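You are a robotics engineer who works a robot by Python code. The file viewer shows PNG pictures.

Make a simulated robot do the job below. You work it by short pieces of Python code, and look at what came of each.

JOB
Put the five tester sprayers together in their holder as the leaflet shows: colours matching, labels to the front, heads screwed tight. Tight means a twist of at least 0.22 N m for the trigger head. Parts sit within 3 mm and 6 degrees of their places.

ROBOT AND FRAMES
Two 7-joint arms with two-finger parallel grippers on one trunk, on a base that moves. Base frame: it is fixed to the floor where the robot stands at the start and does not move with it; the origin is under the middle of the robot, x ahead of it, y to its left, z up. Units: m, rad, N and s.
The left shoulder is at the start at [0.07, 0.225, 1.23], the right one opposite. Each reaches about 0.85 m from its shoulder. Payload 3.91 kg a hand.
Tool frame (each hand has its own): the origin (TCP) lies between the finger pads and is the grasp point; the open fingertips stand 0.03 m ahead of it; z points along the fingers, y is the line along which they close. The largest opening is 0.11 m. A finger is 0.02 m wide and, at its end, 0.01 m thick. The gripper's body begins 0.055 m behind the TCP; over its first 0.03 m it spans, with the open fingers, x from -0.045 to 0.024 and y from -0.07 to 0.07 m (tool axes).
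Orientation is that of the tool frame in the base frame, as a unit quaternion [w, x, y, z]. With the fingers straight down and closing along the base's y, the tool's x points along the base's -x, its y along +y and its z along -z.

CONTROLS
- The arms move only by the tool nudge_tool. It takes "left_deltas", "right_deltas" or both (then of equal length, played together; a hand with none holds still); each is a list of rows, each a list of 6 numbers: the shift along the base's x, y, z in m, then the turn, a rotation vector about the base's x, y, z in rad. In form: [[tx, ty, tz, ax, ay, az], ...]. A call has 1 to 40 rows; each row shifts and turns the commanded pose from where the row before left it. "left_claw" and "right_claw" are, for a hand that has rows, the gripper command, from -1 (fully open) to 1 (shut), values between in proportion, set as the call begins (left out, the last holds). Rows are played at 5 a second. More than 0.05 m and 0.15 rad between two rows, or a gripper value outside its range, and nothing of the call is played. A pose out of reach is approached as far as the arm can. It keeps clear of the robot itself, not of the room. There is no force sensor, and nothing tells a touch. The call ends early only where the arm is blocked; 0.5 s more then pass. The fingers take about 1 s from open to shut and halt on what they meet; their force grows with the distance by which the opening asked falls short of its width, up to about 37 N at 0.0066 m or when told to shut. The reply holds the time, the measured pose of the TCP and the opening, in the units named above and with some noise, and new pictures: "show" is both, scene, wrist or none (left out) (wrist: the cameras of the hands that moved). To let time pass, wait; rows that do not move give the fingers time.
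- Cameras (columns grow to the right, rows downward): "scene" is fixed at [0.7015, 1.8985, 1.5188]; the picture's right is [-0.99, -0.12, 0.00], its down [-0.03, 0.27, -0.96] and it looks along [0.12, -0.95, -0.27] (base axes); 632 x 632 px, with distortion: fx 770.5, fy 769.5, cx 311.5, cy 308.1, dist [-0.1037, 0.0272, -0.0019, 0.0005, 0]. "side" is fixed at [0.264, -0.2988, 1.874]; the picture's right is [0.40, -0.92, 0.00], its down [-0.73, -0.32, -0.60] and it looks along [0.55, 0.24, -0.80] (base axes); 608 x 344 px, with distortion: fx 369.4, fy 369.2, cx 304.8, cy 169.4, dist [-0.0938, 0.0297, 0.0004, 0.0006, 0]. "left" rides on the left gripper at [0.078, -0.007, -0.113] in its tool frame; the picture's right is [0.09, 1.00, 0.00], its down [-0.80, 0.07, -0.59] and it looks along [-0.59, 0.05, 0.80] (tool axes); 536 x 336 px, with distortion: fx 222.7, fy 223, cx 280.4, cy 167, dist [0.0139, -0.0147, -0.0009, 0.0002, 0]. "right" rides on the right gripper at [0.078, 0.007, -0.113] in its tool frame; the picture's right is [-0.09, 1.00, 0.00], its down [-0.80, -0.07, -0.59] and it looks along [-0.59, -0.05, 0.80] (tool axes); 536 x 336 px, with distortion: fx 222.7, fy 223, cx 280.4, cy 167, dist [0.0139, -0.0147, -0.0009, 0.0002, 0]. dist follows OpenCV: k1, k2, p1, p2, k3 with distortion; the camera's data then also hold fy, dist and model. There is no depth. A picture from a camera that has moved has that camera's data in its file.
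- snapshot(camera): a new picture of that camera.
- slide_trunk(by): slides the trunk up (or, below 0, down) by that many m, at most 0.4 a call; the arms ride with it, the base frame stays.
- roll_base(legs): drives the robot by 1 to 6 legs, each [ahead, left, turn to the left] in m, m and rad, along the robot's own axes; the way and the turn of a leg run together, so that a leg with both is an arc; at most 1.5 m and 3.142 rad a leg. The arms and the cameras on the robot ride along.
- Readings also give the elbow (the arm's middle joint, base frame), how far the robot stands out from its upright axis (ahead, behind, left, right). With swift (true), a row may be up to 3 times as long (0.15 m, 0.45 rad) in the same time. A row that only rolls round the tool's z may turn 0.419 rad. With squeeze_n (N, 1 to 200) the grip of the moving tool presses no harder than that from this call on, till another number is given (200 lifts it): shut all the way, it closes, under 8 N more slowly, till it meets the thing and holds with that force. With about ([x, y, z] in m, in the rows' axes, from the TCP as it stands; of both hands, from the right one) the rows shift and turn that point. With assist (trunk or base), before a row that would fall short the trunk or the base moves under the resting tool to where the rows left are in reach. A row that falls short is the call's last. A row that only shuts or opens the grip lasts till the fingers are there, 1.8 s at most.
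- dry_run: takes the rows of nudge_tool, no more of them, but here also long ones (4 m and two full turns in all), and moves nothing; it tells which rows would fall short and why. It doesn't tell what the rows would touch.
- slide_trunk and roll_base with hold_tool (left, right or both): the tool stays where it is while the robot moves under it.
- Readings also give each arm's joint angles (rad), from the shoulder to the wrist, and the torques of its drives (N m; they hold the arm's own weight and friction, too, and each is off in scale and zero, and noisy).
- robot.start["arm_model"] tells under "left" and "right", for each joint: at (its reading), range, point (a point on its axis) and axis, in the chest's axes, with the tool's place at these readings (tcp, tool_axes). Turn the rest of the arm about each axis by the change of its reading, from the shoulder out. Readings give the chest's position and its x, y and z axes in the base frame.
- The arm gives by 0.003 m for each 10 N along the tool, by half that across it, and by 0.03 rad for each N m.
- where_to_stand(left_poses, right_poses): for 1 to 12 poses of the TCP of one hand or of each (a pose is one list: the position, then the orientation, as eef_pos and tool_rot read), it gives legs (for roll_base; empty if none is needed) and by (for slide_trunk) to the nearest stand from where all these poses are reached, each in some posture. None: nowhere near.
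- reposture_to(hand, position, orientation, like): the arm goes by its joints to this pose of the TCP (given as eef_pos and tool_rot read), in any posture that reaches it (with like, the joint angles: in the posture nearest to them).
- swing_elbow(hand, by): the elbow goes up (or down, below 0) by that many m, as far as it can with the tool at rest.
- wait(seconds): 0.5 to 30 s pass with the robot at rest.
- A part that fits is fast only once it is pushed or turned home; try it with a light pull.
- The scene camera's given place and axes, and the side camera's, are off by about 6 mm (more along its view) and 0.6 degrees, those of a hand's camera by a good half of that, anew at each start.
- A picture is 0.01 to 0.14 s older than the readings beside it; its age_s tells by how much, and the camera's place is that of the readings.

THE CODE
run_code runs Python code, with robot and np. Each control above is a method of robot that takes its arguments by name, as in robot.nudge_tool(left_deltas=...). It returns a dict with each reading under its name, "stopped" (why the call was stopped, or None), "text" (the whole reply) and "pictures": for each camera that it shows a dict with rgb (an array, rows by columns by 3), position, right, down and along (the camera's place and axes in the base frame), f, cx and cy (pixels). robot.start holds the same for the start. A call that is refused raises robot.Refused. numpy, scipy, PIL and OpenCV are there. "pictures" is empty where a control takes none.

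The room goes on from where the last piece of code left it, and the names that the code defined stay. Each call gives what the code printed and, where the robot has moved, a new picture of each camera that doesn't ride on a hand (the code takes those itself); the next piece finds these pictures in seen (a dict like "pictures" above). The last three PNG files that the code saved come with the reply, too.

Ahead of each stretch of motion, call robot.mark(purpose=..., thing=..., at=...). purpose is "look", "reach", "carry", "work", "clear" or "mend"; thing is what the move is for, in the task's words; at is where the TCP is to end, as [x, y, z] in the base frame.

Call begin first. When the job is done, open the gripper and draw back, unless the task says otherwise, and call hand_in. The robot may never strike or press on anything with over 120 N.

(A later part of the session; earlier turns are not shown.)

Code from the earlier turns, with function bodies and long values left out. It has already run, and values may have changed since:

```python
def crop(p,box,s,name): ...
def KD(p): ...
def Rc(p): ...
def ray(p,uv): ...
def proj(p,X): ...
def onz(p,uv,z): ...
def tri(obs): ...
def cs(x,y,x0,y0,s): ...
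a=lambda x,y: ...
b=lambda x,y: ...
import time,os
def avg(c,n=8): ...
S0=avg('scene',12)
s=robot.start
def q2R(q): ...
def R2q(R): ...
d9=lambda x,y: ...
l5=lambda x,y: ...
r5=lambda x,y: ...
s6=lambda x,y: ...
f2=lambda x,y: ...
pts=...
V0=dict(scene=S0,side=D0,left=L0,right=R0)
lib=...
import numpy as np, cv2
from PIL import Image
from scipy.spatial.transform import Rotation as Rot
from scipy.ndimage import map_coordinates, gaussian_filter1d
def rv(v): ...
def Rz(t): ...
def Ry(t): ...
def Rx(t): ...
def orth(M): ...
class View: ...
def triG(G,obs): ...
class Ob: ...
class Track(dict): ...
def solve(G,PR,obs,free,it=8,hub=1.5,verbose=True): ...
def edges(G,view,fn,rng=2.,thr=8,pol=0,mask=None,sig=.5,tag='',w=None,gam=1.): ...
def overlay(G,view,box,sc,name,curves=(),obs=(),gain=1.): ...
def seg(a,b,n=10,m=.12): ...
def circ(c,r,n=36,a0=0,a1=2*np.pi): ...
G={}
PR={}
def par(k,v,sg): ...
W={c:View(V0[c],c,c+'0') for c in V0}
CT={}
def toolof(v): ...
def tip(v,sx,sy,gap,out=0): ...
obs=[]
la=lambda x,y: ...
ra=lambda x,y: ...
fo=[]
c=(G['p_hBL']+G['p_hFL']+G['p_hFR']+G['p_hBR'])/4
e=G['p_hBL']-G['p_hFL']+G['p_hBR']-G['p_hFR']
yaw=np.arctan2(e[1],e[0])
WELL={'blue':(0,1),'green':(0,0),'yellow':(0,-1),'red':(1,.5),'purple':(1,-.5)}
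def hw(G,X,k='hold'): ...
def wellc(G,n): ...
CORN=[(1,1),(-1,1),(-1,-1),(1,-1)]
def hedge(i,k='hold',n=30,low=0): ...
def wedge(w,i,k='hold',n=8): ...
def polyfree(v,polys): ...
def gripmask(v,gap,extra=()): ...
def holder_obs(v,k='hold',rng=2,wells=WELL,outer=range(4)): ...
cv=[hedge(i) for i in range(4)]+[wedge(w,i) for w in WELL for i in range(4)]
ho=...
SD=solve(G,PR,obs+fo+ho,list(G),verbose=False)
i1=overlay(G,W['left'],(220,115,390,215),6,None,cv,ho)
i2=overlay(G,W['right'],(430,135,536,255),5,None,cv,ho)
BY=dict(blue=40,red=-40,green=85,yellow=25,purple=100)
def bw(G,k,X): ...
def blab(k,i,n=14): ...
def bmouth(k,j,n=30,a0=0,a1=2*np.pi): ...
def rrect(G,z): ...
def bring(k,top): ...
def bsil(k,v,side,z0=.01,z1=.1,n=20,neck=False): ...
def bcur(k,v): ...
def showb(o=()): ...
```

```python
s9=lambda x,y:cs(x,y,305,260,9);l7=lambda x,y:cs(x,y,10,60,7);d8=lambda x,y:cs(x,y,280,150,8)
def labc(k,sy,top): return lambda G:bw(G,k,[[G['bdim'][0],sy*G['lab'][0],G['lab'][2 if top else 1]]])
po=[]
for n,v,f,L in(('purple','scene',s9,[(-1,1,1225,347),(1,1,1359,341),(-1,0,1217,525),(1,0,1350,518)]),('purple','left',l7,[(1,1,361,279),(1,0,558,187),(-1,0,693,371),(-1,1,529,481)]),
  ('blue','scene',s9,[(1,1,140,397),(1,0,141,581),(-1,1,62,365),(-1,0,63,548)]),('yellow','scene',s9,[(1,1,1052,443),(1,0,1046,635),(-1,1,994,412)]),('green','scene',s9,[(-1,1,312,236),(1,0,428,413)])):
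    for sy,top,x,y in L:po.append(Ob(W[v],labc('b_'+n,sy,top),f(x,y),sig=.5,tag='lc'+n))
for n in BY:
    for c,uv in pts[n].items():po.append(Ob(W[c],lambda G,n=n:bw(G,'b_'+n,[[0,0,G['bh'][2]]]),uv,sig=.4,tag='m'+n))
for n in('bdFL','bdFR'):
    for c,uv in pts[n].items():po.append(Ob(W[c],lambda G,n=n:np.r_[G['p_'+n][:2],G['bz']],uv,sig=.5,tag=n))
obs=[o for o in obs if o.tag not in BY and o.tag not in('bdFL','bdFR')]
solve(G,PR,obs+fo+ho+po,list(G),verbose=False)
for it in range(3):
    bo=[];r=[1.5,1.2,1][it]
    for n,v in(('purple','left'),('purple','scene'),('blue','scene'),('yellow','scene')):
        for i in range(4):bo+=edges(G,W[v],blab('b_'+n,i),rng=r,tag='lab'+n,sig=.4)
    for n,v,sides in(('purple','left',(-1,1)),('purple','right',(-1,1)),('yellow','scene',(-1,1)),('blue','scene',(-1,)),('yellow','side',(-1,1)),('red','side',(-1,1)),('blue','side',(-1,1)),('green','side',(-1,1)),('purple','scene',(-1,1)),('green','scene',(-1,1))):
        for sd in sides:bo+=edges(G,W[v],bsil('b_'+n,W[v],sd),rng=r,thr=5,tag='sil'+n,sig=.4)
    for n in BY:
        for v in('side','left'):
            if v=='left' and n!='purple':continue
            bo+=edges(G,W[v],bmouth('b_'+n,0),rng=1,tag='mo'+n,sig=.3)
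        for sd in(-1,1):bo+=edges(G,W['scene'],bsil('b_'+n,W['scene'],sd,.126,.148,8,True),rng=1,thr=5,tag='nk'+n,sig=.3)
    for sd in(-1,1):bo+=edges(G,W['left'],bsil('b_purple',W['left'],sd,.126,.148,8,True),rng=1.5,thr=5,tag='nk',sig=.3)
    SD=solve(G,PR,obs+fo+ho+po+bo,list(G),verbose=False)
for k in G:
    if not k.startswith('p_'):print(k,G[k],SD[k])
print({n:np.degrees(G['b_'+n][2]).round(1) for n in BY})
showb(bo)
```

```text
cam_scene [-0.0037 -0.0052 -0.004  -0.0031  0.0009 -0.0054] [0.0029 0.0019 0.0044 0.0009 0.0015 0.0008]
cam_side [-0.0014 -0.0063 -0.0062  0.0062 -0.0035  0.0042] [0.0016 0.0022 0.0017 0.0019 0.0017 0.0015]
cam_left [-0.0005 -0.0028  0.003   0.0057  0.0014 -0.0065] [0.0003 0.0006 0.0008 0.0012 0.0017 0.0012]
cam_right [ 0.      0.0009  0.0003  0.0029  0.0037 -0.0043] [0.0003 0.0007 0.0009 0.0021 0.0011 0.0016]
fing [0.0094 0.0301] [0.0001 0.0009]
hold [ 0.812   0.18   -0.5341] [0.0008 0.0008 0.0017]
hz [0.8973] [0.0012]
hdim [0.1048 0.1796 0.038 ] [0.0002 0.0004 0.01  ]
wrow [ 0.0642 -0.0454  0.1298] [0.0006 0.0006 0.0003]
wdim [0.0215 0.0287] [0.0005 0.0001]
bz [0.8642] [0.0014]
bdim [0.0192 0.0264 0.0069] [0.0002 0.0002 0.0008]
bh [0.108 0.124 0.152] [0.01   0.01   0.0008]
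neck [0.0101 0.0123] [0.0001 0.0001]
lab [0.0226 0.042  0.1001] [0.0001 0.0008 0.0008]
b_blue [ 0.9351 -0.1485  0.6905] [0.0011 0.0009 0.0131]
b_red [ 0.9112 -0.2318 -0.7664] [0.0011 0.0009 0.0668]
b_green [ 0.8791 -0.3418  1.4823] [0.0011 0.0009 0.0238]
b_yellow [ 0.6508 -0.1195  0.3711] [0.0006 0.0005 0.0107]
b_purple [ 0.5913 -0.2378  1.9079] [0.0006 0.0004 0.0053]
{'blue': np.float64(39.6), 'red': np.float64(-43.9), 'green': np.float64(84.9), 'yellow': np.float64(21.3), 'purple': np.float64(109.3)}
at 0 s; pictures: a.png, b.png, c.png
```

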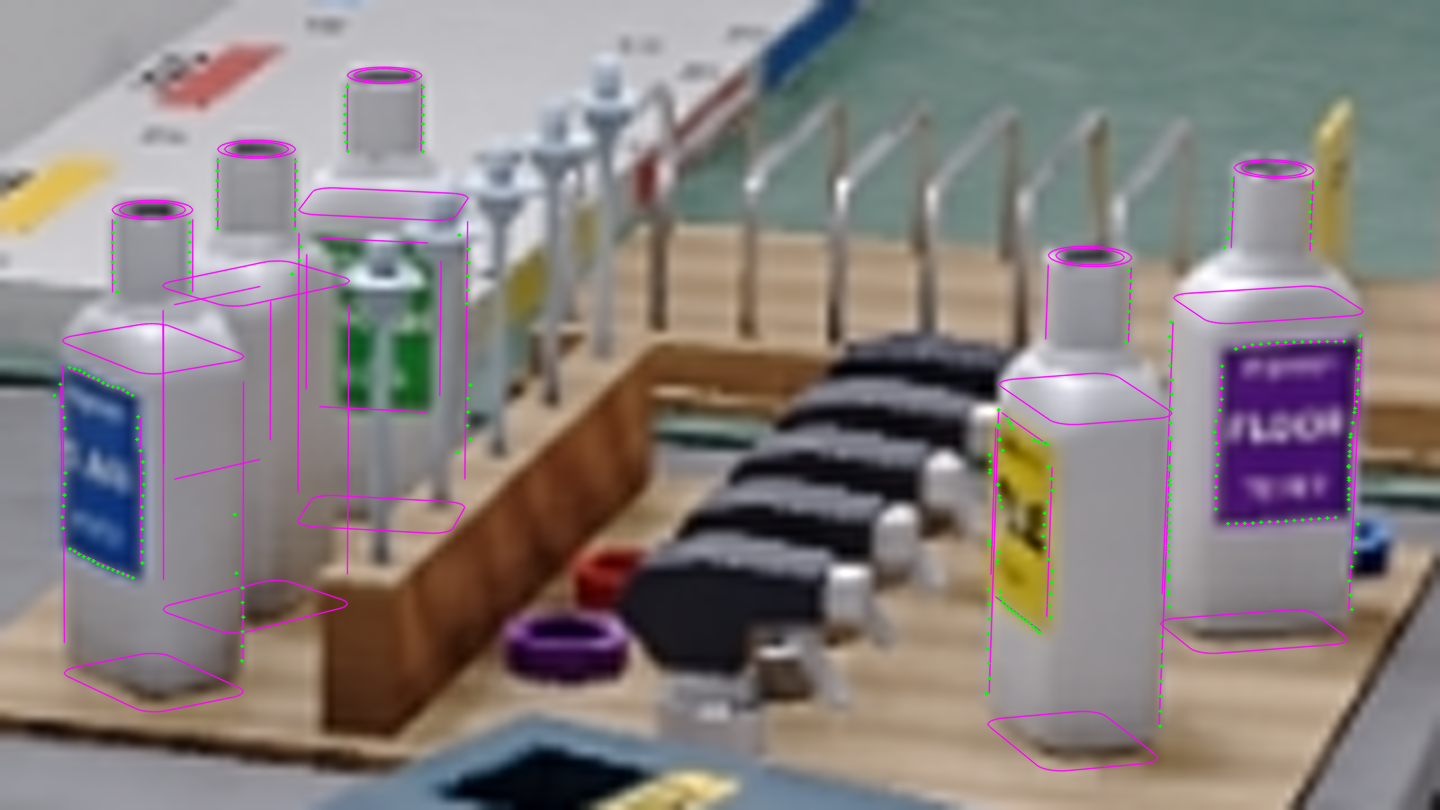

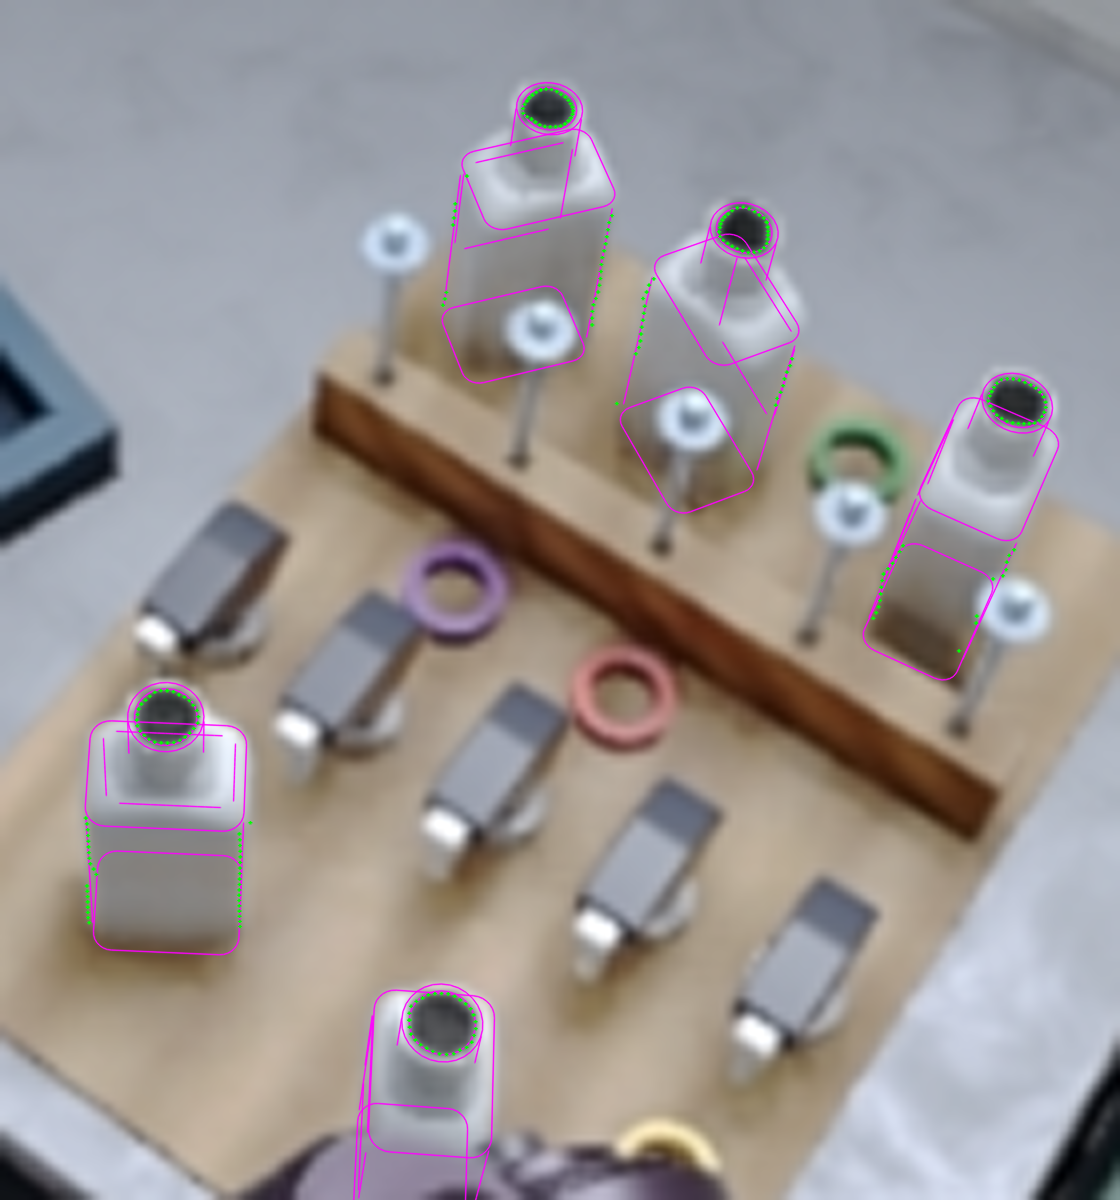

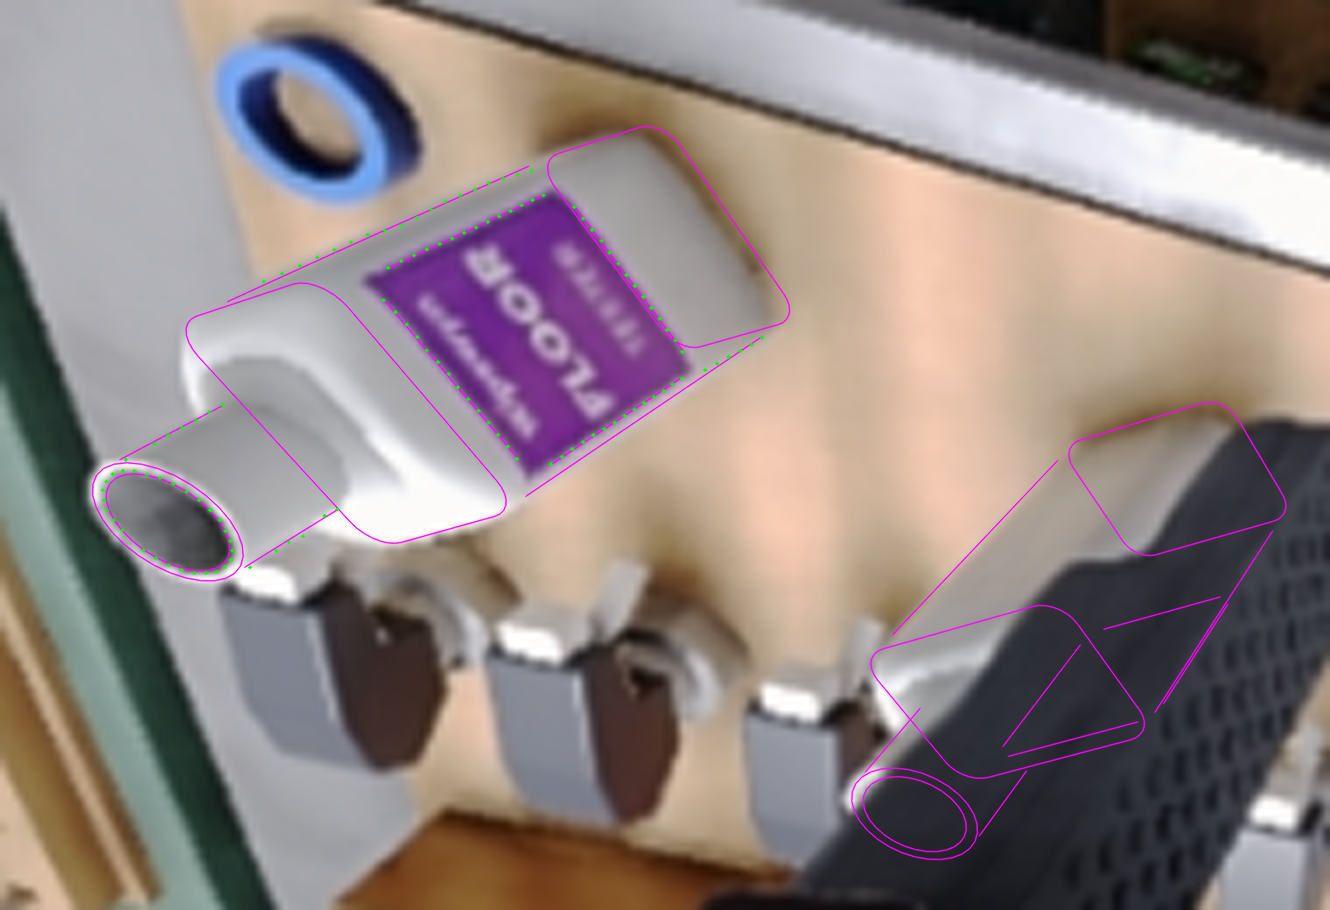

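```python
zt=.860
E=[W['scene'].onz(G,(378,518),zt),W['scene'].onz(G,a(1262,472),zt),W['left'].onz(G,l5(200,62),zt),W['left'].onz(G,l5(1190,322),zt),W['right'].onz(G,r5(15,28),zt),W['right'].onz(G,r5(1470,185),zt),W['scene'].onz(G,(43,459),zt)]
TY=np.radians(-12.6)
for e in E:print(e,Rz(-TY)@e)
print('rings')
for n,u in dict(purple=(455,590),red=(625,693),green=(857,460)).items():
    X=W['side'].onz(G,d8(*u),.876);print(n,X,Rz(-TY)@X)
for n,u in dict(blue=(249,191),yellow=(237,309)).items():
    X=W['right'].onz(G,r5(*u),.876);print(n,X,Rz(-TY)@X)
for u,v in [((382,240),(394,243)),((442,195),(540,328)),((503,148),(690,418)),((555,107),(851,513)),((606,62),(1014,609))]:
    X,r=triG(G,[(W['scene'],s9(*u)),(W['side'],d8(*v))]);print('tube',X,Rz(-TY)@X,r)
for u,v in [((380,562),(383,377)),((440,508),(518,460)),((497,455),(660,546)),((552,403),(807,635)),((602,356),(958,728))]:
    X,r=triG(G,[(W['scene'],s9(*u)),(W['side'],d8(*v))]);print('hole',X,Rz(-TY)@X,r)
for u,v in [((848,572),(153,632)),((897,512),(293,725)),((942,460),(443,825)),((990,410),(597,928))]:
    X,r=triG(G,[(W['scene'],s9(*u)),(W['side'],d8(*v))]);print('noz',X,Rz(-TY)@X,r)
AM=s['arm_model']
def fk(h,q,full=False):
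    m=AM[h];R=np.eye(3);t=np.zeros(3);ps=[];ax=[]
    for i in range(7):
        p=np.array(m['point'][i]);x=np.array(m['axis'][i]);x=x/np.linalg.norm(x)
        ps.append(R@p+t);ax.append(R@x)
        Ri=rv(x*(q[i]-m['at'][i]));t=t+R@(p-Ri@p);R=R@Ri
    T=R@np.array(m['tcp'])+t;Rt=R@orth(np.array(m['tool_axes']).T)
    return (T,Rt,np.array(ps),np.array(ax)) if full else (T,Rt)
for h in AM:
    T,Rt,ps,ax=fk(h,np.zeros(7),True);print(h,T,'\n',Rt,'\n',np.hstack([ps,ax]))
```

```text
[0.7372 0.7973 0.86  ] [0.5455 0.9389 0.86  ]
[ 0.4915 -0.3784  0.86  ] [ 0.5622 -0.262   0.86  ]
[ 0.5124 -0.3187  0.86  ] [ 0.5695 -0.1992  0.86  ]
[0.5731 0.0016 0.86  ] [0.5589 0.1266 0.86  ]
[ 0.4891 -0.3973  0.86  ] [ 0.564 -0.281  0.86 ]
[0.6217 0.2353 0.86  ] [0.5554 0.3653 0.86  ]
[1.377  0.6668 0.86  ] [1.1984 0.9511 0.86  ]
rings
purple [ 0.8071 -0.1708  0.876 ] [0.8249 0.0093 0.876 ]
red [ 0.7918 -0.2453  0.876 ] [ 0.8263 -0.0666  0.876 ]
green [ 0.9261 -0.2969  0.876 ] [ 0.9686 -0.0877  0.876 ]
blue [ 0.5636 -0.3082  0.876 ] [ 0.6173 -0.1779  0.876 ]
yellow [ 0.6247 -0.3181  0.876 ] [ 0.6791 -0.1742  0.876 ]
tube [ 0.8595 -0.1177  1.0143] [0.8644 0.0726 1.0143] [array([0.9, 0.7]), array([ 0.4, -1. ])]
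tube [ 0.846  -0.1784  1.014 ] [0.8645 0.0104 1.014 ] [array([0.8, 0.6]), array([ 0.4, -0.9])]
tube [ 0.831  -0.239   1.0151] [ 0.8631 -0.0519  1.0151] [array([0.8, 0.5]), array([ 0.4, -0.9])]
tube [ 0.8177 -0.3012  1.0143] [ 0.8637 -0.1156  1.0143] [array([0.8, 0.6]), array([ 0.4, -1. ])]
tube [ 0.8037 -0.3619  1.0158] [ 0.8633 -0.1779  1.0158] [array([1. , 0.6]), array([ 0.5, -1.2])]
hole [ 0.862  -0.1168  0.9151] [0.8667 0.074  0.9151] [array([-0., -0.]), array([-0.,  0.])]
hole [ 0.848  -0.1778  0.915 ] [0.8664 0.0115 0.915 ] [array([-0., -0.]), array([-0.,  0.])]
hole [ 0.8341 -0.2395  0.9152] [ 0.8663 -0.0517  0.9152] [array([-0., -0.]), array([-0.,  0.])]
hole [ 0.8199 -0.3012  0.916 ] [ 0.8659 -0.1151  0.916 ] [array([-0., -0.]), array([-0.,  0.])]
hole [ 0.8062 -0.3627  0.9157] [ 0.8659 -0.1781  0.9157] [array([0.1, 0. ]), array([ 0. , -0.1])]
noz [ 0.7197 -0.0833  0.9264] [0.7205 0.0757 0.9264] [array([0., 0.]), array([ 0., -0.])]
noz [ 0.7056 -0.1441  0.9277] [0.72   0.0133 0.9277] [array([0., 0.]), array([ 0., -0.])]
noz [ 0.6919 -0.2065  0.9268] [ 0.7203 -0.0506  0.9268] [array([0.1, 0. ]), array([ 0. , -0.1])]
noz [ 0.6771 -0.2682  0.9268] [ 0.7193 -0.114   0.9268] [array([-0.1, -0. ]), array([-0. ,  0.1])]
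left [ 0.0686  0.2255 -0.8497] 
 [[-1.      0.0001  0.0038]
 [ 0.0001  1.     -0.001 ]
 [-0.0038 -0.001  -1.    ]] 
 [[ 0.0654  0.1563  0.0003  0.     -1.      0.0011]
 [ 0.0654  0.2263  0.0002  1.     -0.      0.0038]
 [ 0.0657  0.2262 -0.0898 -0.0039  0.0011  1.    ]
 [ 0.0866  0.226  -0.2996 -0.0001 -1.      0.0011]
 [ 0.0676  0.2256 -0.5847  1.     -0.      0.0039]
 [ 0.0679  0.2256 -0.6597 -0.0001 -1.      0.0011]
 [ 0.0681  0.2256 -0.7147 -0.0038  0.001   1.    ]]
right [ 0.0686 -0.2245 -0.8492] 
 [[-1.      0.      0.0038]
 [ 0.      1.     -0.0009]
 [-0.0038 -0.0009 -1.    ]] 
 [[ 0.0654 -0.1537  0.0006  0.     -1.      0.0011]
 [ 0.0654 -0.2237  0.0007 -1.      0.     -0.0037]
 [ 0.0657 -0.2238 -0.0893  0.0038 -0.001  -1.    ]
 [ 0.0866 -0.224  -0.2992 -0.0001 -1.      0.001 ]
 [ 0.0677 -0.2242 -0.5842 -1.      0.0001 -0.0038]
 [ 0.068  -0.2244 -0.6591 -0.0001 -1.      0.0009]
 [ 0.0681 -0.2244 -0.7141  0.0038 -0.0009 -1.    ]]
at 0 s; pictures: none, as the robot has not moved
```

```python
def Rt(psi,tilt=0): # fingers down; psi=0: camera on the -x side. tilt>0: fingers lean away from the camera side
    return Rz(psi)@Ry(-tilt)@np.diag([-1.,1,-1])
def ik(h,T,R,q0,it=60,k0=.0,qr=None):
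    q=np.array(q0,float);lim=np.array(AM[h]['range'])
    for i in range(it):
        t,r,ps,ax=fk(h,q,True)
        e=np.r_[T-t,.3*Rot.from_matrix(R@r.T).as_rotvec()]
        if np.linalg.norm(e)<1e-5:break
        J=np.vstack([np.cross(ax,t-ps).T,.3*ax.T]);act=np.ones(7)
        for _ in range(3):
            Ja=J*act;dq=Ja.T@np.linalg.solve(Ja@Ja.T+1e-4*np.eye(6),e)
            bad=((q+dq>lim[:,1]-.02)&(dq>0))|((q+dq<lim[:,0]+.02)&(dq<0))
            bad&=(np.minimum(q-lim[:,0],lim[:,1]-q)<.03)
            if not bad.any():break
            act[bad]=0
        dq*=min(1,.3/max(abs(dq).max(),1e-9));q=np.clip(q+dq,lim[:,0]+.02,lim[:,1]-.02)
    return q,np.linalg.norm(e)
def wellw(n): return hw(G,wellc(G,n))
tg={'bpur':[.591,-.238,.975],'byel':[.651,-.12,.975],'bblue':[.935,-.1485,.975],'bgreen':[.879,-.342,.975],'bgreenU':[.879,-.342,1.16],'rgreen':[.926,-.297,.897],'rgreenU':[.926,-.297,1.08],'rblue':[.564,-.308,.897],'t5U':[.806,-.363,1.17]}
for n in WELL:
    tg['w'+n]=[*wellw(n)[:2],.975];tg['w'+n+'U']=[*wellw(n)[:2],1.19]
print({n:wellw(n) for n in WELL})
def test(bx,by,hd,z):
    C=np.array([bx,by,z]);Rb=Rz(hd);print('stand',bx,by,np.degrees(hd),z)
    for n,T in tg.items():
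        Tl=Rb.T@(np.array(T)-C);q=np.array(s['right_joint angles']);T0,R0_=fk('right',q)
        for f in np.linspace(0,1,8)[1:]:q,e=ik('right',T0+(Tl-T0)*f,Rz(-hd*f+np.radians(60)*f)@Rt(0),q)
        print('%10s d=%.3f e=%.4f'%(n,np.hypot(Tl[0]-.07,Tl[1]+.225),e),q.round(2),'q7 at yaw0 %.2f'%(q[6]+np.radians(60)))
test(.31,.225,np.radians(11.7),1.23)
test(.31,.225,np.radians(11.7),1.33)
r=robot.where_to_stand(right_poses=[list(tg[k])+[float(x) for x in R2q(Rt(1.))] for k in['bpur','byel','bblue','bgreenU','rgreen','rblue','wblueU','wblue','wredU']]);print(r['text'])
```

```text
{'blue': array([0.9334, 0.259 , 0.8973]), 'green': array([0.8673, 0.1473, 0.8973]), 'yellow': array([0.8012, 0.0355, 0.8973]), 'red': array([0.806 , 0.259 , 0.8973]), 'purple': array([0.7399, 0.1472, 0.8973])}
stand 0.31 0.225 11.7 1.23
      bpur d=0.306 e=0.0000 [ 0.77  2.34 -1.22  2.24 -1.02  0.25  0.79] q7 at yaw0 1.83
      byel d=0.266 e=0.0000 [ 0.52  2.06 -0.76  2.37 -1.15  0.17  1.26] q7 at yaw0 2.31
     bblue d=0.538 e=0.0000 [-0.93  2.45  0.18  1.24 -0.78  0.74  1.23] q7 at yaw0 2.28
    bgreen d=0.581 e=0.0000 [-0.92  2.22 -0.04  0.95 -0.79  0.88  0.81] q7 at yaw0 1.86
   bgreenU d=0.581 e=0.0000 [-0.76  2.46 -0.31  0.74 -1.07  1.31  0.53] q7 at yaw0 1.58
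    rgreen d=0.593 e=0.0190 [-1.13  2.36 -0.13  0.98 -0.28  0.9   1.31] q7 at yaw0 2.36
   rgreenU d=0.593 e=0.0000 [-0.89  2.44 -0.09  0.82 -0.9   1.13  0.81] q7 at yaw0 1.86
     rblue d=0.356 e=0.0000 [ 0.67  2.23 -1.51  2.   -0.74  0.2   0.6 ] q7 at yaw0 1.64
       t5U d=0.540 e=0.0000 [-0.42  2.38 -0.36  0.98 -1.27  1.09  0.35] q7 at yaw0 1.40
     wblue d=0.563 e=0.1128 [-1.13  2.54  1.    1.62 -1.01  0.3   1.78] q7 at yaw0 2.82
    wblueU d=0.563 e=0.1154 [-1.04  2.55  1.38  1.47 -1.45  0.4   1.64] q7 at yaw0 2.69
    wgreen d=0.461 e=0.0146 [-1.13  2.55  0.95  1.62 -1.16  0.34  1.72] q7 at yaw0 2.77
   wgreenU d=0.461 e=0.0381 [-0.75  2.55  1.02  1.57 -1.45  0.65  1.59] q7 at yaw0 2.64
   wyellow d=0.377 e=0.0000 [-0.7   2.44  0.4   1.97 -0.86  0.39  1.76] q7 at yaw0 2.81
  wyellowU d=0.377 e=0.0000 [-0.29  2.54  0.49  1.82 -1.26  0.88  1.53] q7 at yaw0 2.58
      wred d=0.451 e=0.0676 [-1.13  2.54  1.08  1.88 -1.1   0.25  2.  ] q7 at yaw0 3.05
     wredU d=0.451 e=0.0713 [-0.88  2.55  1.34  1.77 -1.45  0.57  1.92] q7 at yaw0 2.97
   wpurple d=0.341 e=0.0000 [-0.9   2.55  0.78  2.11 -0.99  0.3   2.1 ] q7 at yaw0 3.15
  wpurpleU d=0.341 e=0.0000 [-0.49  2.55  0.98  1.95 -1.37  0.83  1.9 ] q7 at yaw0 2.95
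stand 0.31 0.225 11.7 1.33
      bpur d=0.306 e=0.0000 [ 0.54  2.13 -1.38  2.13 -0.7   0.06  0.81] q7 at yaw0 1.86
      byel d=0.266 e=0.0000 [ 0.16  1.9  -0.77  2.24 -0.9  -0.08  1.22] q7 at yaw0 2.26
     bblue d=0.538 e=0.0043 [-1.13  2.55 -0.    1.22 -0.31  0.7   1.54] q7 at yaw0 2.59
    bgreen d=0.581 e=0.0145 [-1.13  2.22 -0.09  0.99 -0.39  0.83  1.11] q7 at yaw0 2.16
   bgreenU d=0.581 e=0.0000 [-0.77  2.31 -0.14  0.92 -0.95  1.01  0.69] q7 at yaw0 1.74
    rgreen d=0.593 e=0.0931 [-1.13  2.25 -0.01  1.11 -0.46  0.76  1.15] q7 at yaw0 2.20
   rgreenU d=0.593 e=0.0000 [-1.05  2.34  0.03  0.87 -0.73  0.96  0.95] q7 at yaw0 2.00
     rblue d=0.356 e=0.0000 [ 0.47  1.96 -1.6   1.83 -0.44  0.11  0.66] q7 at yaw0 1.71
       t5U d=0.540 e=0.0000 [-0.38  2.18 -0.28  1.14 -1.14  0.8   0.52] q7 at yaw0 1.56
     wblue d=0.563 e=0.1427 [-1.13  2.55  0.78  1.69 -0.75  0.24  1.83] q7 at yaw0 2.88
    wblueU d=0.563 e=0.1053 [-1.13  2.55  1.35  1.51 -1.45  0.33  1.65] q7 at yaw0 2.70
    wgreen d=0.461 e=0.0506 [-1.13  2.55  0.68  1.72 -0.81  0.25  1.8 ] q7 at yaw0 2.85
   wgreenU d=0.461 e=0.0112 [-1.02  2.55  1.13  1.55 -1.45  0.45  1.62] q7 at yaw0 2.66
   wyellow d=0.377 e=0.0000 [-1.    2.49  0.39  1.88 -0.69  0.22  1.77] q7 at yaw0 2.82
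  wyellowU d=0.377 e=0.0000 [-0.43  2.46  0.44  1.96 -1.05  0.65  1.69] q7 at yaw0 2.74
      wred d=0.451 e=0.1007 [-1.13  2.54  0.82  1.93 -0.81  0.15  2.  ] q7 at yaw0 3.05
     wredU d=0.451 e=0.0554 [-1.13  2.55  1.4   1.79 -1.45  0.36  1.94] q7 at yaw0 2.99
   wpurple d=0.341 e=0.0151 [-1.13  2.55  0.71  2.04 -0.85  0.08  2.04] q7 at yaw0 3.08
  wpurpleU d=0.341 e=0.0000 [-0.58  2.55  0.82  2.11 -1.08  0.62  2.08] q7 at yaw0 3.13
legs: [[0.3, 0.15, 0.0], [0.0, 0.0, 0.524]]
by: 0.1
at 0 s; pictures: scene, side
```

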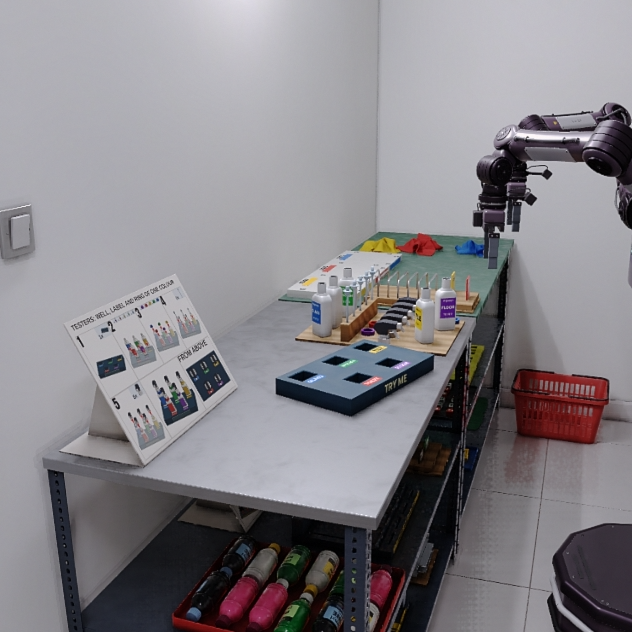

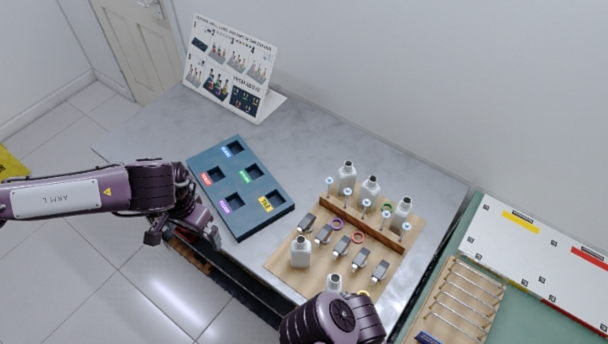

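```python
from scipy.optimize import minimize
def best(h,T,q0):
    lim=np.array(AM[h]['range'])[:6]
    def con(x):
        t,r=fk(h,np.r_[x[:6],0]);return np.r_[t-T,.3*r[:2,2]]
    res=minimize(lambda x:-x[6],np.r_[q0[:6],0],method='SLSQP',constraints=[{'type':'eq','fun':con},{'type':'ineq','fun':lambda x:np.r_[x[:6]-lim[:,0]-x[6],lim[:,1]-x[:6]-x[6]]}],options=dict(maxiter=60,ftol=1e-5))
    x=res.x;ok=np.abs(con(x)).max()<1e-3
    return x[:6],(x[6] if ok else -9)
def q7for(h,q6,psi_local):
    t,r=fk(h,np.r_[q6,0]);p0=np.arctan2(-r[1,0],-r[0,0])
    d=(psi_local-p0)*(1 if h=='left' else -1)
    return (d+np.pi)%(2*np.pi)-np.pi
def test(h,u,v,rel,z,seed,show=True):
    B=Rz(np.radians(-13.3))@[u,v,0];hd=np.radians(-13.3+rel);C=np.array([B[0],B[1],z]);Rb=Rz(hd);ms=[]
    if show:print(h,'stand',B[:2],np.degrees(hd),z)
    for n,T in tg.items():
        if n[0]=='w' and n[1:4] in('gre','pur'):continue
        Tl=Rb.T@(np.array(T)-C);q,m=best(h,Tl,np.array(seed));ms.append(m)
        el=Rb@fk(h,np.r_[q,0],True)[2][3]+C
        if show:print('%9s m=%.2f'%(n,m),q.round(2),'q7=0 at yaw %d'%np.degrees((-q7for(h,q,-hd)*(1 if h=='left' else -1))),el.round(2))
    return np.round(ms,2)
sB=[2.0,.6,-1.8,1.4,-1.2,.5]
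t0=time.time()
test('left',.25,-.05,-25,1.23,sB)
test('right',.25,.29,25,1.23,sB)
print(time.time()-t0)
for z in(1.23,1.33,1.43):
    for v,rel in((-.1,-10),(-.05,-25),(0,-40),(-.1,-25)):print(z,v,rel,test('left',.25,v,rel,z,sB,False))
```

```text
left stand [ 0.2318 -0.1062] -38.3 1.23
     bpur m=0.32 [ 2.08  0.59 -2.09  2.2  -1.15  0.21] q7=0 at yaw 143 [0.7  0.01 1.35]
     byel m=0.17 [ 2.23  1.09 -2.28  2.35 -1.3   0.13] q7=0 at yaw 164 [0.68 0.16 1.31]
    bblue m=0.23 [ 1.94  0.7  -2.34  1.09 -1.24  0.48] q7=0 at yaw -149 [0.71 0.03 1.3 ]
   bgreen m=0.22 [ 1.78  0.15 -2.34  0.68 -1.24  0.7 ] q7=0 at yaw -160 [ 0.67 -0.13  1.28]
  bgreenU m=-0.32 [ 2.15 -0.03 -2.88  0.71 -1.05  1.34] q7=0 at yaw -168 [ 0.62 -0.14  1.38]
   rgreen m=0.13 [ 1.53  0.11 -2.44  0.32 -1.17  0.8 ] q7=0 at yaw -151 [ 0.67 -0.14  1.2 ]
  rgreenU m=-0.18 [ 1.93  0.09 -2.74  0.54 -1.25  1.14] q7=0 at yaw -151 [ 0.66 -0.13  1.32]
    rblue m=0.43 [ 1.86  0.28 -2.13  1.93 -1.03  0.11] q7=0 at yaw 140 [ 0.69 -0.09  1.3 ]
      t5U m=0.06 [ 2.23  0.01 -2.5   0.86 -1.41  1.07] q7=0 at yaw -163 [ 0.61 -0.13  1.4 ]
    wblue m=-0.01 [ 2.35  1.41 -2.58  0.83 -1.48  0.24] q7=0 at yaw -92 [0.65 0.23 1.26]
   wblueU m=-47.09 [ 12.12 -16.45  49.66   0.89 -32.55  20.13] q7=0 at yaw -103 [0.64 0.13 1.42]
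  wyellow m=0.46 [-0.12  2.1  -0.26  1.98 -1.    0.33] q7=0 at yaw -154 [0.61 0.21 1.37]
 wyellowU m=-0.31 [ 3.17  1.05 -2.88  1.73 -1.78  0.56] q7=0 at yaw -137 [0.59 0.22 1.38]
     wred m=-22.07 [ -9.41 -22.47   4.12   0.67   5.79  -4.17] q7=0 at yaw 176 [0.53 0.14 0.97]
    wredU m=0.10 [ 0.28  2.47 -0.71  1.51 -1.37  0.86] q7=0 at yaw -104 [0.51 0.22 1.45]
right stand [0.31   0.2247] 11.7 1.23
     bpur m=0.27 [ 0.98  2.29 -1.29  2.22 -1.19  0.19] q7=0 at yaw 102 [ 0.32 -0.24  1.34]
     byel m=0.16 [ 0.77  1.96 -0.91  2.36 -1.31  0.13] q7=0 at yaw 130 [ 0.42 -0.27  1.31]
    bblue m=0.19 [ 1.99  0.89 -2.37  1.08 -1.27  0.45] q7=0 at yaw 110 [ 0.65 -0.16  1.3 ]
   bgreen m=0.12 [ 1.91  1.04 -2.45  0.64 -1.35  0.56] q7=0 at yaw 78 [ 0.63 -0.2   1.27]
  bgreenU m=-0.83 [ 2.25  0.69 -3.4   0.58 -1.29  1.37] q7=0 at yaw 77 [ 0.64 -0.13  1.36]
   rgreen m=0.24 [ 1.49  0.78 -2.32  0.29 -1.22  0.74] q7=0 at yaw 82 [ 0.68 -0.13  1.2 ]
  rgreenU m=-0.40 [ 1.98  0.7  -2.97  0.43 -1.38  1.14] q7=0 at yaw 79 [ 0.67 -0.12  1.31]
    rblue m=0.34 [ 0.89  2.23 -1.59  1.98 -0.89  0.15] q7=0 at yaw 90 [ 0.34 -0.25  1.33]
      t5U m=-2.81 [ 2.    0.81  0.64  0.15 -4.27 -0.51] q7=0 at yaw -147 [ 0.63 -0.17  1.33]
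    wblue m=0.30 [ 1.86  0.05 -2.27  0.93 -1.17  0.63] q7=0 at yaw 153 [0.7  0.08 1.3 ]
   wblueU m=-0.15 [ 2.27 -0.18 -2.71  0.8  -1.14  1.34] q7=0 at yaw 150 [0.64 0.13 1.41]
  wyellow m=0.24 [ 2.17  0.94 -2.32  1.93 -1.22  0.24] q7=0 at yaw 153 [ 0.63 -0.18  1.33]
 wyellowU m=0.06 [ 2.77  0.68 -2.51  1.79 -1.41  0.8 ] q7=0 at yaw 144 [ 0.56 -0.14  1.45]
     wred m=0.39 [ 2.02  0.27 -2.17  1.63 -1.07  0.41] q7=0 at yaw 178 [0.7  0.01 1.35]
    wredU m=0.30 [ 2.53  0.16 -2.27  1.52 -1.17  0.97] q7=0 at yaw 171 [0.6  0.02 1.47]
1.6972322463989258
1.23 -0.1 -10 [ 0.41  0.3   0.2  -0.24 -0.42 -0.53 -0.45  0.46 -0.14 -0.13 -0.97  0.16 -0.09 -0.05 -0.32]
1.23 -0.05 -25 [  0.32   0.17   0.23   0.22  -0.32   0.13  -0.18   0.43   0.06  -0.01 -47.09   0.46  -0.31 -22.07   0.1 ]
1.23 0 -40 [ 0.23  0.04  0.16  0.25 -0.05  0.31  0.08  0.41  0.06 -2.33 -0.44  0.39  0.06  0.11 -0.08]
1.23 -0.1 -25 [ 0.2   0.08  0.21  0.25 -0.18  0.29  0.04  0.41  0.1   0.05 -3.89  0.47 -0.41  0.46 -0.8 ]
1.33 -0.1 -10 [ 0.42  0.37  0.27 -0.39 -0.29 -9.   -0.4   0.44  0.18  0.   -0.61  0.33  0.02  0.25 -0.24]
1.33 -0.05 -25 [ 0.4   0.3   0.35  0.29  0.11 -0.22  0.15  0.44  0.23  0.29  0.36  0.21 -0.31  0.63  0.25]
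1.33 0 -40 [  0.36   0.2    0.33   0.35   0.15   0.41   0.22   0.44   0.2   -8.97  -2.29  -1.52   0.22 -30.12   0.02]
1.33 -0.1 -25 [  0.33   0.26   0.35   0.34   0.16   0.06   0.21   0.44   0.23   0.32 -49.32   0.62   0.29   0.65   0.28]
1.43 -0.1 -10 [ 0.45  0.47 -0.2  -9.   -0.25 -9.   -9.    0.48  0.27 -9.   -0.18  0.5   0.14  0.54 -0.09]
1.43 -0.05 -25 [ 0.45  0.48  0.46 -0.19  0.24 -9.    0.09  0.5   0.31  0.57 -0.05  0.53  0.44  0.85 -7.97]
1.43 0 -40 [ 0.46 -0.49  0.5   0.43  0.26 -0.3   0.33  0.53  0.29 -9.   -2.29 -6.25  0.38 -3.27  0.09]
1.43 -0.1 -25 [ 0.46  0.49  0.47  0.25  0.27 -9.    0.3   0.52  0.31  0.28  0.01  0.54  0.45 -9.    0.44]
at 0 s; pictures: none, as the robot has not moved
```

```python
def bestB(h,T,tilt=None,seeds=([2.0,.6,-1.9,1.4,-1.1,.5],[1.6,.3,-2.1,.7,-1.,.7],[2.4,.8,-2.2,1.6,-1.2,.7])):
    lim=np.array(AM[h]['range'])[:6].copy();lim[1,1]=1.57;lim[3,0]=.2;out=(None,-9)
    z=np.array([0,0,-1.]) if tilt is None else tilt
    def con(x):
        t,r=fk(h,np.r_[x[:6],0]);return np.r_[t-T,.3*(r[:2,2]-z[:2])]
    for q0 in seeds:
        res=minimize(lambda x:-x[6],np.r_[q0,0],method='SLSQP',bounds=[(a_-.5,b_+.5) for a_,b_ in lim]+[(-.5,1)],constraints=[{'type':'eq','fun':con},{'type':'ineq','fun':lambda x:np.r_[x[:6]-lim[:,0]-x[6],lim[:,1]-x[:6]-x[6]]}],options=dict(maxiter=40,ftol=1e-4))
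        x=res.x
        if np.abs(con(x)).max()<1e-3 and x[6]>out[1] and fk(h,np.r_[x[:6],0])[1][2,2]<0:out=(x[:6],x[6])
        if out[1]>.1:break
    return out
wb,wy,wr,wp=[wellw(n)[:2] for n in('blue','yellow','red','purple')]
PH={'bot':[[.591,-.238,.975],[.651,-.12,1.05],[.935,-.1485,.975],[.879,-.342,.975],[.879,-.342,1.08],[*wb,.975],[*wb,1.06],[*wy,1.06],[*wr,1.06]],
'ring':[[.926,-.297,.895],[.926,-.297,1.07],[.564,-.308,.895],[*wb,1.02],[*wb,1.08]],
'tube':[[.806,-.363,1.02],[.806,-.363,1.12],[*wb,1.02],[*wb,1.2],[*wy,1.2],[*wr,1.2],[*wp,1.2]],
'head':[[.71,-.34,.925],[.76,-.09,.925],[*wb,1.06],[*wb,1.13],[*wy,1.13],[*wp,1.13]]}
def ev(u,v,rel,ph,z):
    B=Rz(np.radians(-13.3))@[u,v,0];Rb=Rz(np.radians(-13.3+rel));C=np.array([B[0],B[1],z])
    return np.array([bestB('left',Rb.T@(np.array(T)-C))[1] for T in PH[ph]])
t0=time.time()
for v,rel in((-.1,-25),(-.07,-25),(-.1,-35),(-.05,-35),(-.13,-18)):
    print(v,rel)
    for ph,zs in(('bot',(1.3,1.36)),('ring',(1.25,1.31)),('tube',(1.38,1.43)),('head',(1.36,))):
        for z in zs:print('  ',ph,z,ev(.255,v,rel,ph,z).round(2))
print(time.time()-t0)
```

```text
-0.1 -25
   bot 1.3 [ 0.27  0.07  0.31  0.32  0.23  0.23 -0.13 -0.13 -9.  ]
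   bot 1.36 [ 0.38  0.17  0.39  0.37  0.28 -0.39  0.12 -0.04 -9.  ]
   ring 1.25 [ 0.32  0.12  0.41 -0.07 -0.5 ]
   ring 1.31 [ 0.22  0.21  0.43  0.04 -0.07]
   tube 1.38 [ 0.38  0.31  0.29 -9.   -0.21 -9.   -9.  ]
   tube 1.43 [ 0.42  0.35 -9.   -0.07 -0.14 -0.28 -9.  ]
   head 1.36 [ 0.45  0.33  0.12 -0.07 -0.14 -9.  ]
-0.07 -25
   bot 1.3 [ 0.33  0.13  0.31  0.31  0.22  0.17 -0.04 -0.11 -9.  ]
   bot 1.36 [ 0.4   0.19  0.39  0.35  0.27  0.23  0.12 -0.06 -9.  ]
   ring 1.25 [ 0.27  0.1   0.43 -0.06 -0.32]
   ring 1.31 [ 0.07  0.19  0.43  0.09 -0.06]
   tube 1.38 [ 0.38  0.31 -9.   -0.5  -0.41 -0.37 -9.  ]
   tube 1.43 [ 0.41  0.35 -0.47 -0.06 -0.12 -0.39 -0.28]
   head 1.36 [ 0.45  0.4   0.12 -0.06 -0.12 -0.28]
-0.1 -35
   bot 1.3 [ 0.15 -0.16  0.26  0.32  0.21 -9.   -0.16 -0.5  -9.  ]
   bot 1.36 [ 0.27 -0.14  0.38  0.39  0.27 -9.   -9.   -0.12 -9.  ]
   ring 1.25 [ 0.35  0.12  0.33 -9.   -9.  ]
   ring 1.31 [ 0.42  0.2   0.42 -9.   -9.  ]
   tube 1.38 [ 0.38  0.28 -9.   -9.   -9.   -9.   -9.  ]
   tube 1.43 [ 0.43  0.33 -9.   -9.   -9.   -9.   -9.  ]
   head 1.36 [ 0.46  0.01 -9.   -9.   -9.   -9.  ]
-0.05 -35
   bot 1.3 [ 0.25 -0.03  0.28  0.33  0.22 -9.   -9.   -0.25 -9.  ]
   bot 1.36 [ 0.36  0.1   0.38  0.38  0.28 -9.   -9.   -0.11 -9.  ]
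   ring 1.25 [ 0.34  0.13  0.41 -9.   -9.  ]
   ring 1.31 [ 0.4   0.21  0.43 -0.08 -9.  ]
   tube 1.38 [ 0.38  0.3  -9.   -9.   -0.39 -9.   -9.  ]
   tube 1.43 [ 0.42  0.34 -9.   -9.   -0.27 -9.   -9.  ]
   head 1.36 [ 0.45  0.13 -9.   -9.   -0.27 -9.  ]
-0.13 -18
   bot 1.3 [ 0.31  0.14  0.31  0.3   0.21 -0.   -0.26 -0.09 -0.23]
   bot 1.36 [ 0.4   0.23  0.38  0.3   0.27  0.03 -0.05  0.07 -0.05]
   ring 1.25 [ 0.09 -0.04  0.42 -0.31 -9.  ]
   ring 1.31 [-0.12  0.14  0.43 -0.08 -0.31]
   tube 1.38 [ 0.38  0.32  0.03 -9.   -0.19 -0.22 -0.39]
   tube 1.43 [ 0.41  0.35  0.01 -0.31 -0.11 -0.39 -0.32]
   head 1.36 [ 0.45  0.45 -0.05 -0.31 -0.11 -0.32]
46.973079442977905
at 0 s; pictures: none, as the robot has not moved
```

```python
def vrot(ax,t):
    c,s_=np.cos(t),np.sin(t);R=np.zeros((len(t),3,3),np.float32);i,j=[(1,2),(2,0),(0,1)][ax]
    R[:,ax,ax]=1;R[:,i,i]=c;R[:,j,j]=c;R[:,i,j]=-s_;R[:,j,i]=s_;return R
lim=np.array(AM['left']['range']);rs=np.random.default_rng(0)
MAP={b_:np.full((72,72,36),-1,np.float32) for b_ in 'AB'};org=np.array([-.72,-.72,-.72])
t0=time.time()
for it in range(24):
    N=1000000;q=rs.uniform(lim[:4,0],lim[:4,1],(N,4)).astype(np.float32)
    R2=vrot(1,-q[:,0])@vrot(0,q[:,1]);R3=R2@vrot(2,q[:,2]);R4=R3@vrot(1,-q[:,3])
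    d=-R4[:,2,:];q6=np.arcsin(np.clip(d[:,0],-1,1));q5=np.arctan2(d[:,1],-d[:,2])
    fl=abs(q5)>np.pi/2;q6[fl]=(np.pi*np.sign(q6)-q6)[fl];q5[fl]-=np.pi*np.sign(q5[fl])
    Q=np.c_[q,q5,q6];m=np.minimum(Q-lim[:6,0],lim[:6,1]-Q);m[:,3]-=.15;m=np.minimum(m.min(1),abs(q[:,1]-1.5708))
    E=R3@np.float32([.02,0,-.3]);Wp=E+R4@np.float32([-.02,0,-.285]);T=Wp+(R4@vrot(0,q5))@np.float32([0,0,-.075])+[0,0,-.19]
    ok=(m>0)&(E[:,2]>-.1)&(T[:,2]<-.001)&(T[:,2]>-.7)
    I=((T-org)/.02).astype(int)
    for b_,k in(('A',ok&(q[:,1]>1.57)),('B',ok&(q[:,1]<1.57))):np.maximum.at(MAP[b_],tuple(I[k].T),m[k])
print(time.time()-t0)
def mg(h,br,u,v,rel,T,z):
    B=Rz(np.radians(-13.3))@[u,v,0];Rb=Rz(np.radians(-13.3+rel));L=(np.array(T)-[B[0],B[1],z])@Rb
    if h=='right':L[:,1]*=-1
    L-=[.068,.225,0];return map_coordinates(MAP[br],((L-org)/.02-.5).T,order=1,cval=-1)
for h in('left','right'):
  for br in 'AB':
    res=[]
    for rel in range(-90,91,5):
        for v in np.arange(-.3,.6,.02):
            sc=[];zz=[]
            for ph in PH:
                c_=[(mg(h,br,.255,v,rel,PH[ph],z).min(),z) for z in np.arange(1.2,1.445,.03)];sc.append(max(c_)[0]);zz.append(max(c_)[1])
            res.append((round(float(min(sc)),3),rel,round(float(v),2),np.round(sc,2),np.round(zz,2)))
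    res.sort(key=lambda x:-x[0]);print(h,br)
    for x in res[:5]:print('  ',x)
```

```text
32.549328088760376
left A
   (-0.422, -90, 0.14, array([-0.42,  0.13, -0.02,  0.16], dtype=float32), array([1.44, 1.35, 1.44, 1.41]))
   (-0.431, -90, 0.12, array([-0.43,  0.16, -0.3 ,  0.12], dtype=float32), array([1.44, 1.35, 1.44, 1.41]))
   (-0.454, -90, 0.16, array([-0.45,  0.1 , -0.37,  0.09], dtype=float32), array([1.44, 1.35, 1.44, 1.38]))
   (-0.582, -50, -0.12, array([-0.58, -0.03,  0.09,  0.1 ], dtype=float32), array([1.41, 1.29, 1.41, 1.35]))
   (-0.607, -90, 0.18, array([-0.61,  0.05, -0.6 ,  0.06], dtype=float32), array([1.41, 1.32, 1.44, 1.38]))
left B
   (0.221, -25, -0.08, array([0.22, 0.22, 0.31, 0.35], dtype=float32), array([1.44, 1.32, 1.44, 1.44]))
   (0.212, -25, -0.1, array([0.21, 0.27, 0.3 , 0.36], dtype=float32), array([1.44, 1.32, 1.41, 1.38]))
   (0.206, -30, -0.04, array([0.21, 0.27, 0.23, 0.3 ], dtype=float32), array([1.44, 1.32, 1.32, 1.44]))
   (0.194, -35, 0.0, array([0.2 , 0.27, 0.19, 0.19], dtype=float32), array([1.44, 1.32, 1.26, 1.44]))
   (0.186, -30, -0.06, array([0.19, 0.27, 0.26, 0.33], dtype=float32), array([1.44, 1.32, 1.35, 1.44]))
right A
   (-0.077, 35, 0.42, array([ 0.06, -0.08,  0.03,  0.04], dtype=float32), array([1.26, 1.2 , 1.26, 1.2 ]))
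   (-0.135, 35, 0.38, array([ 0.05,  0.05, -0.13, -0.13], dtype=float32), array([1.26, 1.2 , 1.32, 1.26]))
   (-0.148, 40, 0.4, array([-0.15,  0.16,  0.02, -0.07], dtype=float32), array([1.32, 1.2 , 1.23, 1.44]))
   (-0.156, 40, 0.38, array([-0.16,  0.16, -0.14, -0.15], dtype=float32), array([1.32, 1.23, 1.26, 1.2 ]))
   (-0.156, 45, 0.38, array([ 0.05,  0.22, -0.01, -0.16], dtype=float32), array([1.32, 1.23, 1.23, 1.44]))
right B
   (0.191, 25, 0.32, array([0.2 , 0.23, 0.19, 0.27], dtype=float32), array([1.41, 1.23, 1.44, 1.44]))
   (0.183, 25, 0.28, array([0.18, 0.28, 0.24, 0.3 ], dtype=float32), array([1.44, 1.32, 1.44, 1.44]))
   (0.183, 25, 0.3, array([0.18, 0.26, 0.22, 0.29], dtype=float32), array([1.44, 1.29, 1.44, 1.44]))
   (0.181, 30, 0.28, array([0.2 , 0.29, 0.18, 0.27], dtype=float32), array([1.44, 1.35, 1.44, 1.44]))
   (0.173, 20, 0.3, array([0.17, 0.2 , 0.25, 0.29], dtype=float32), array([1.41, 1.23, 1.44, 1.44]))
at 0 s; pictures: none, as the robot has not moved
```

```python
def rows_to(T0,R0,way,psi0=None):
    """way: list of (T,psi,tilt); long rows for dry runs"""
    out=[];T=np.array(T0);R=R0;ps=psi0
    for w in way:
        T1=np.array(w[0]);n=max(1,int(np.ceil(abs(w[1]-ps)/1.5)))
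        for i in range(1,n+1):
            R1=Rt(ps+(w[1]-ps)*i/n,w[2] if len(w)>2 else 0)
            out.append([float(x) for x in np.r_[(T1-T)/n,Rot.from_matrix(R1@R.T).as_rotvec()]]);R=R1
        T=T1;ps=w[1]
    return out
def dry_as(u,v,rel,z,way):
    B=Rz(np.radians(-13.3))@[u,v,0];hd=np.radians(-13.3+rel);Rb=Rz(hd)
    w=[((np.array(x[0])-[B[0],B[1],z-1.23])@Rb,np.radians(x[1])-hd)+tuple(x[2:]) for x in way]
    return robot.dry_run(left_deltas=rows_to([.507,.0746,1.1628],Rt(0),w,0))
r=dry_as(.255,-.09,-25,1.40,[([.935,-.1485,1.1],-140),([.935,-.1485,.975],-140),([.935,-.1485,1.05],-140),([*wb,1.05],-30),([*wb,.975],-30),([*wb,1.2],-150),([*wp,1.2],-150)])
print(r.keys());print(r['text'])
```

```text
dict_keys(['stopped', 'text', 'left hand would fall short', 'pictures'])
left hand would fall short: row 9, 10 (row 9: joint 3, 5 at its end (1 is at the shoulder); short by 0.049 m and 0.454 rad; another posture of the arm reaches the last pose; with assist the robot looks for a place from which the rows are in reach)
at 0 s; pictures: scene, side
```

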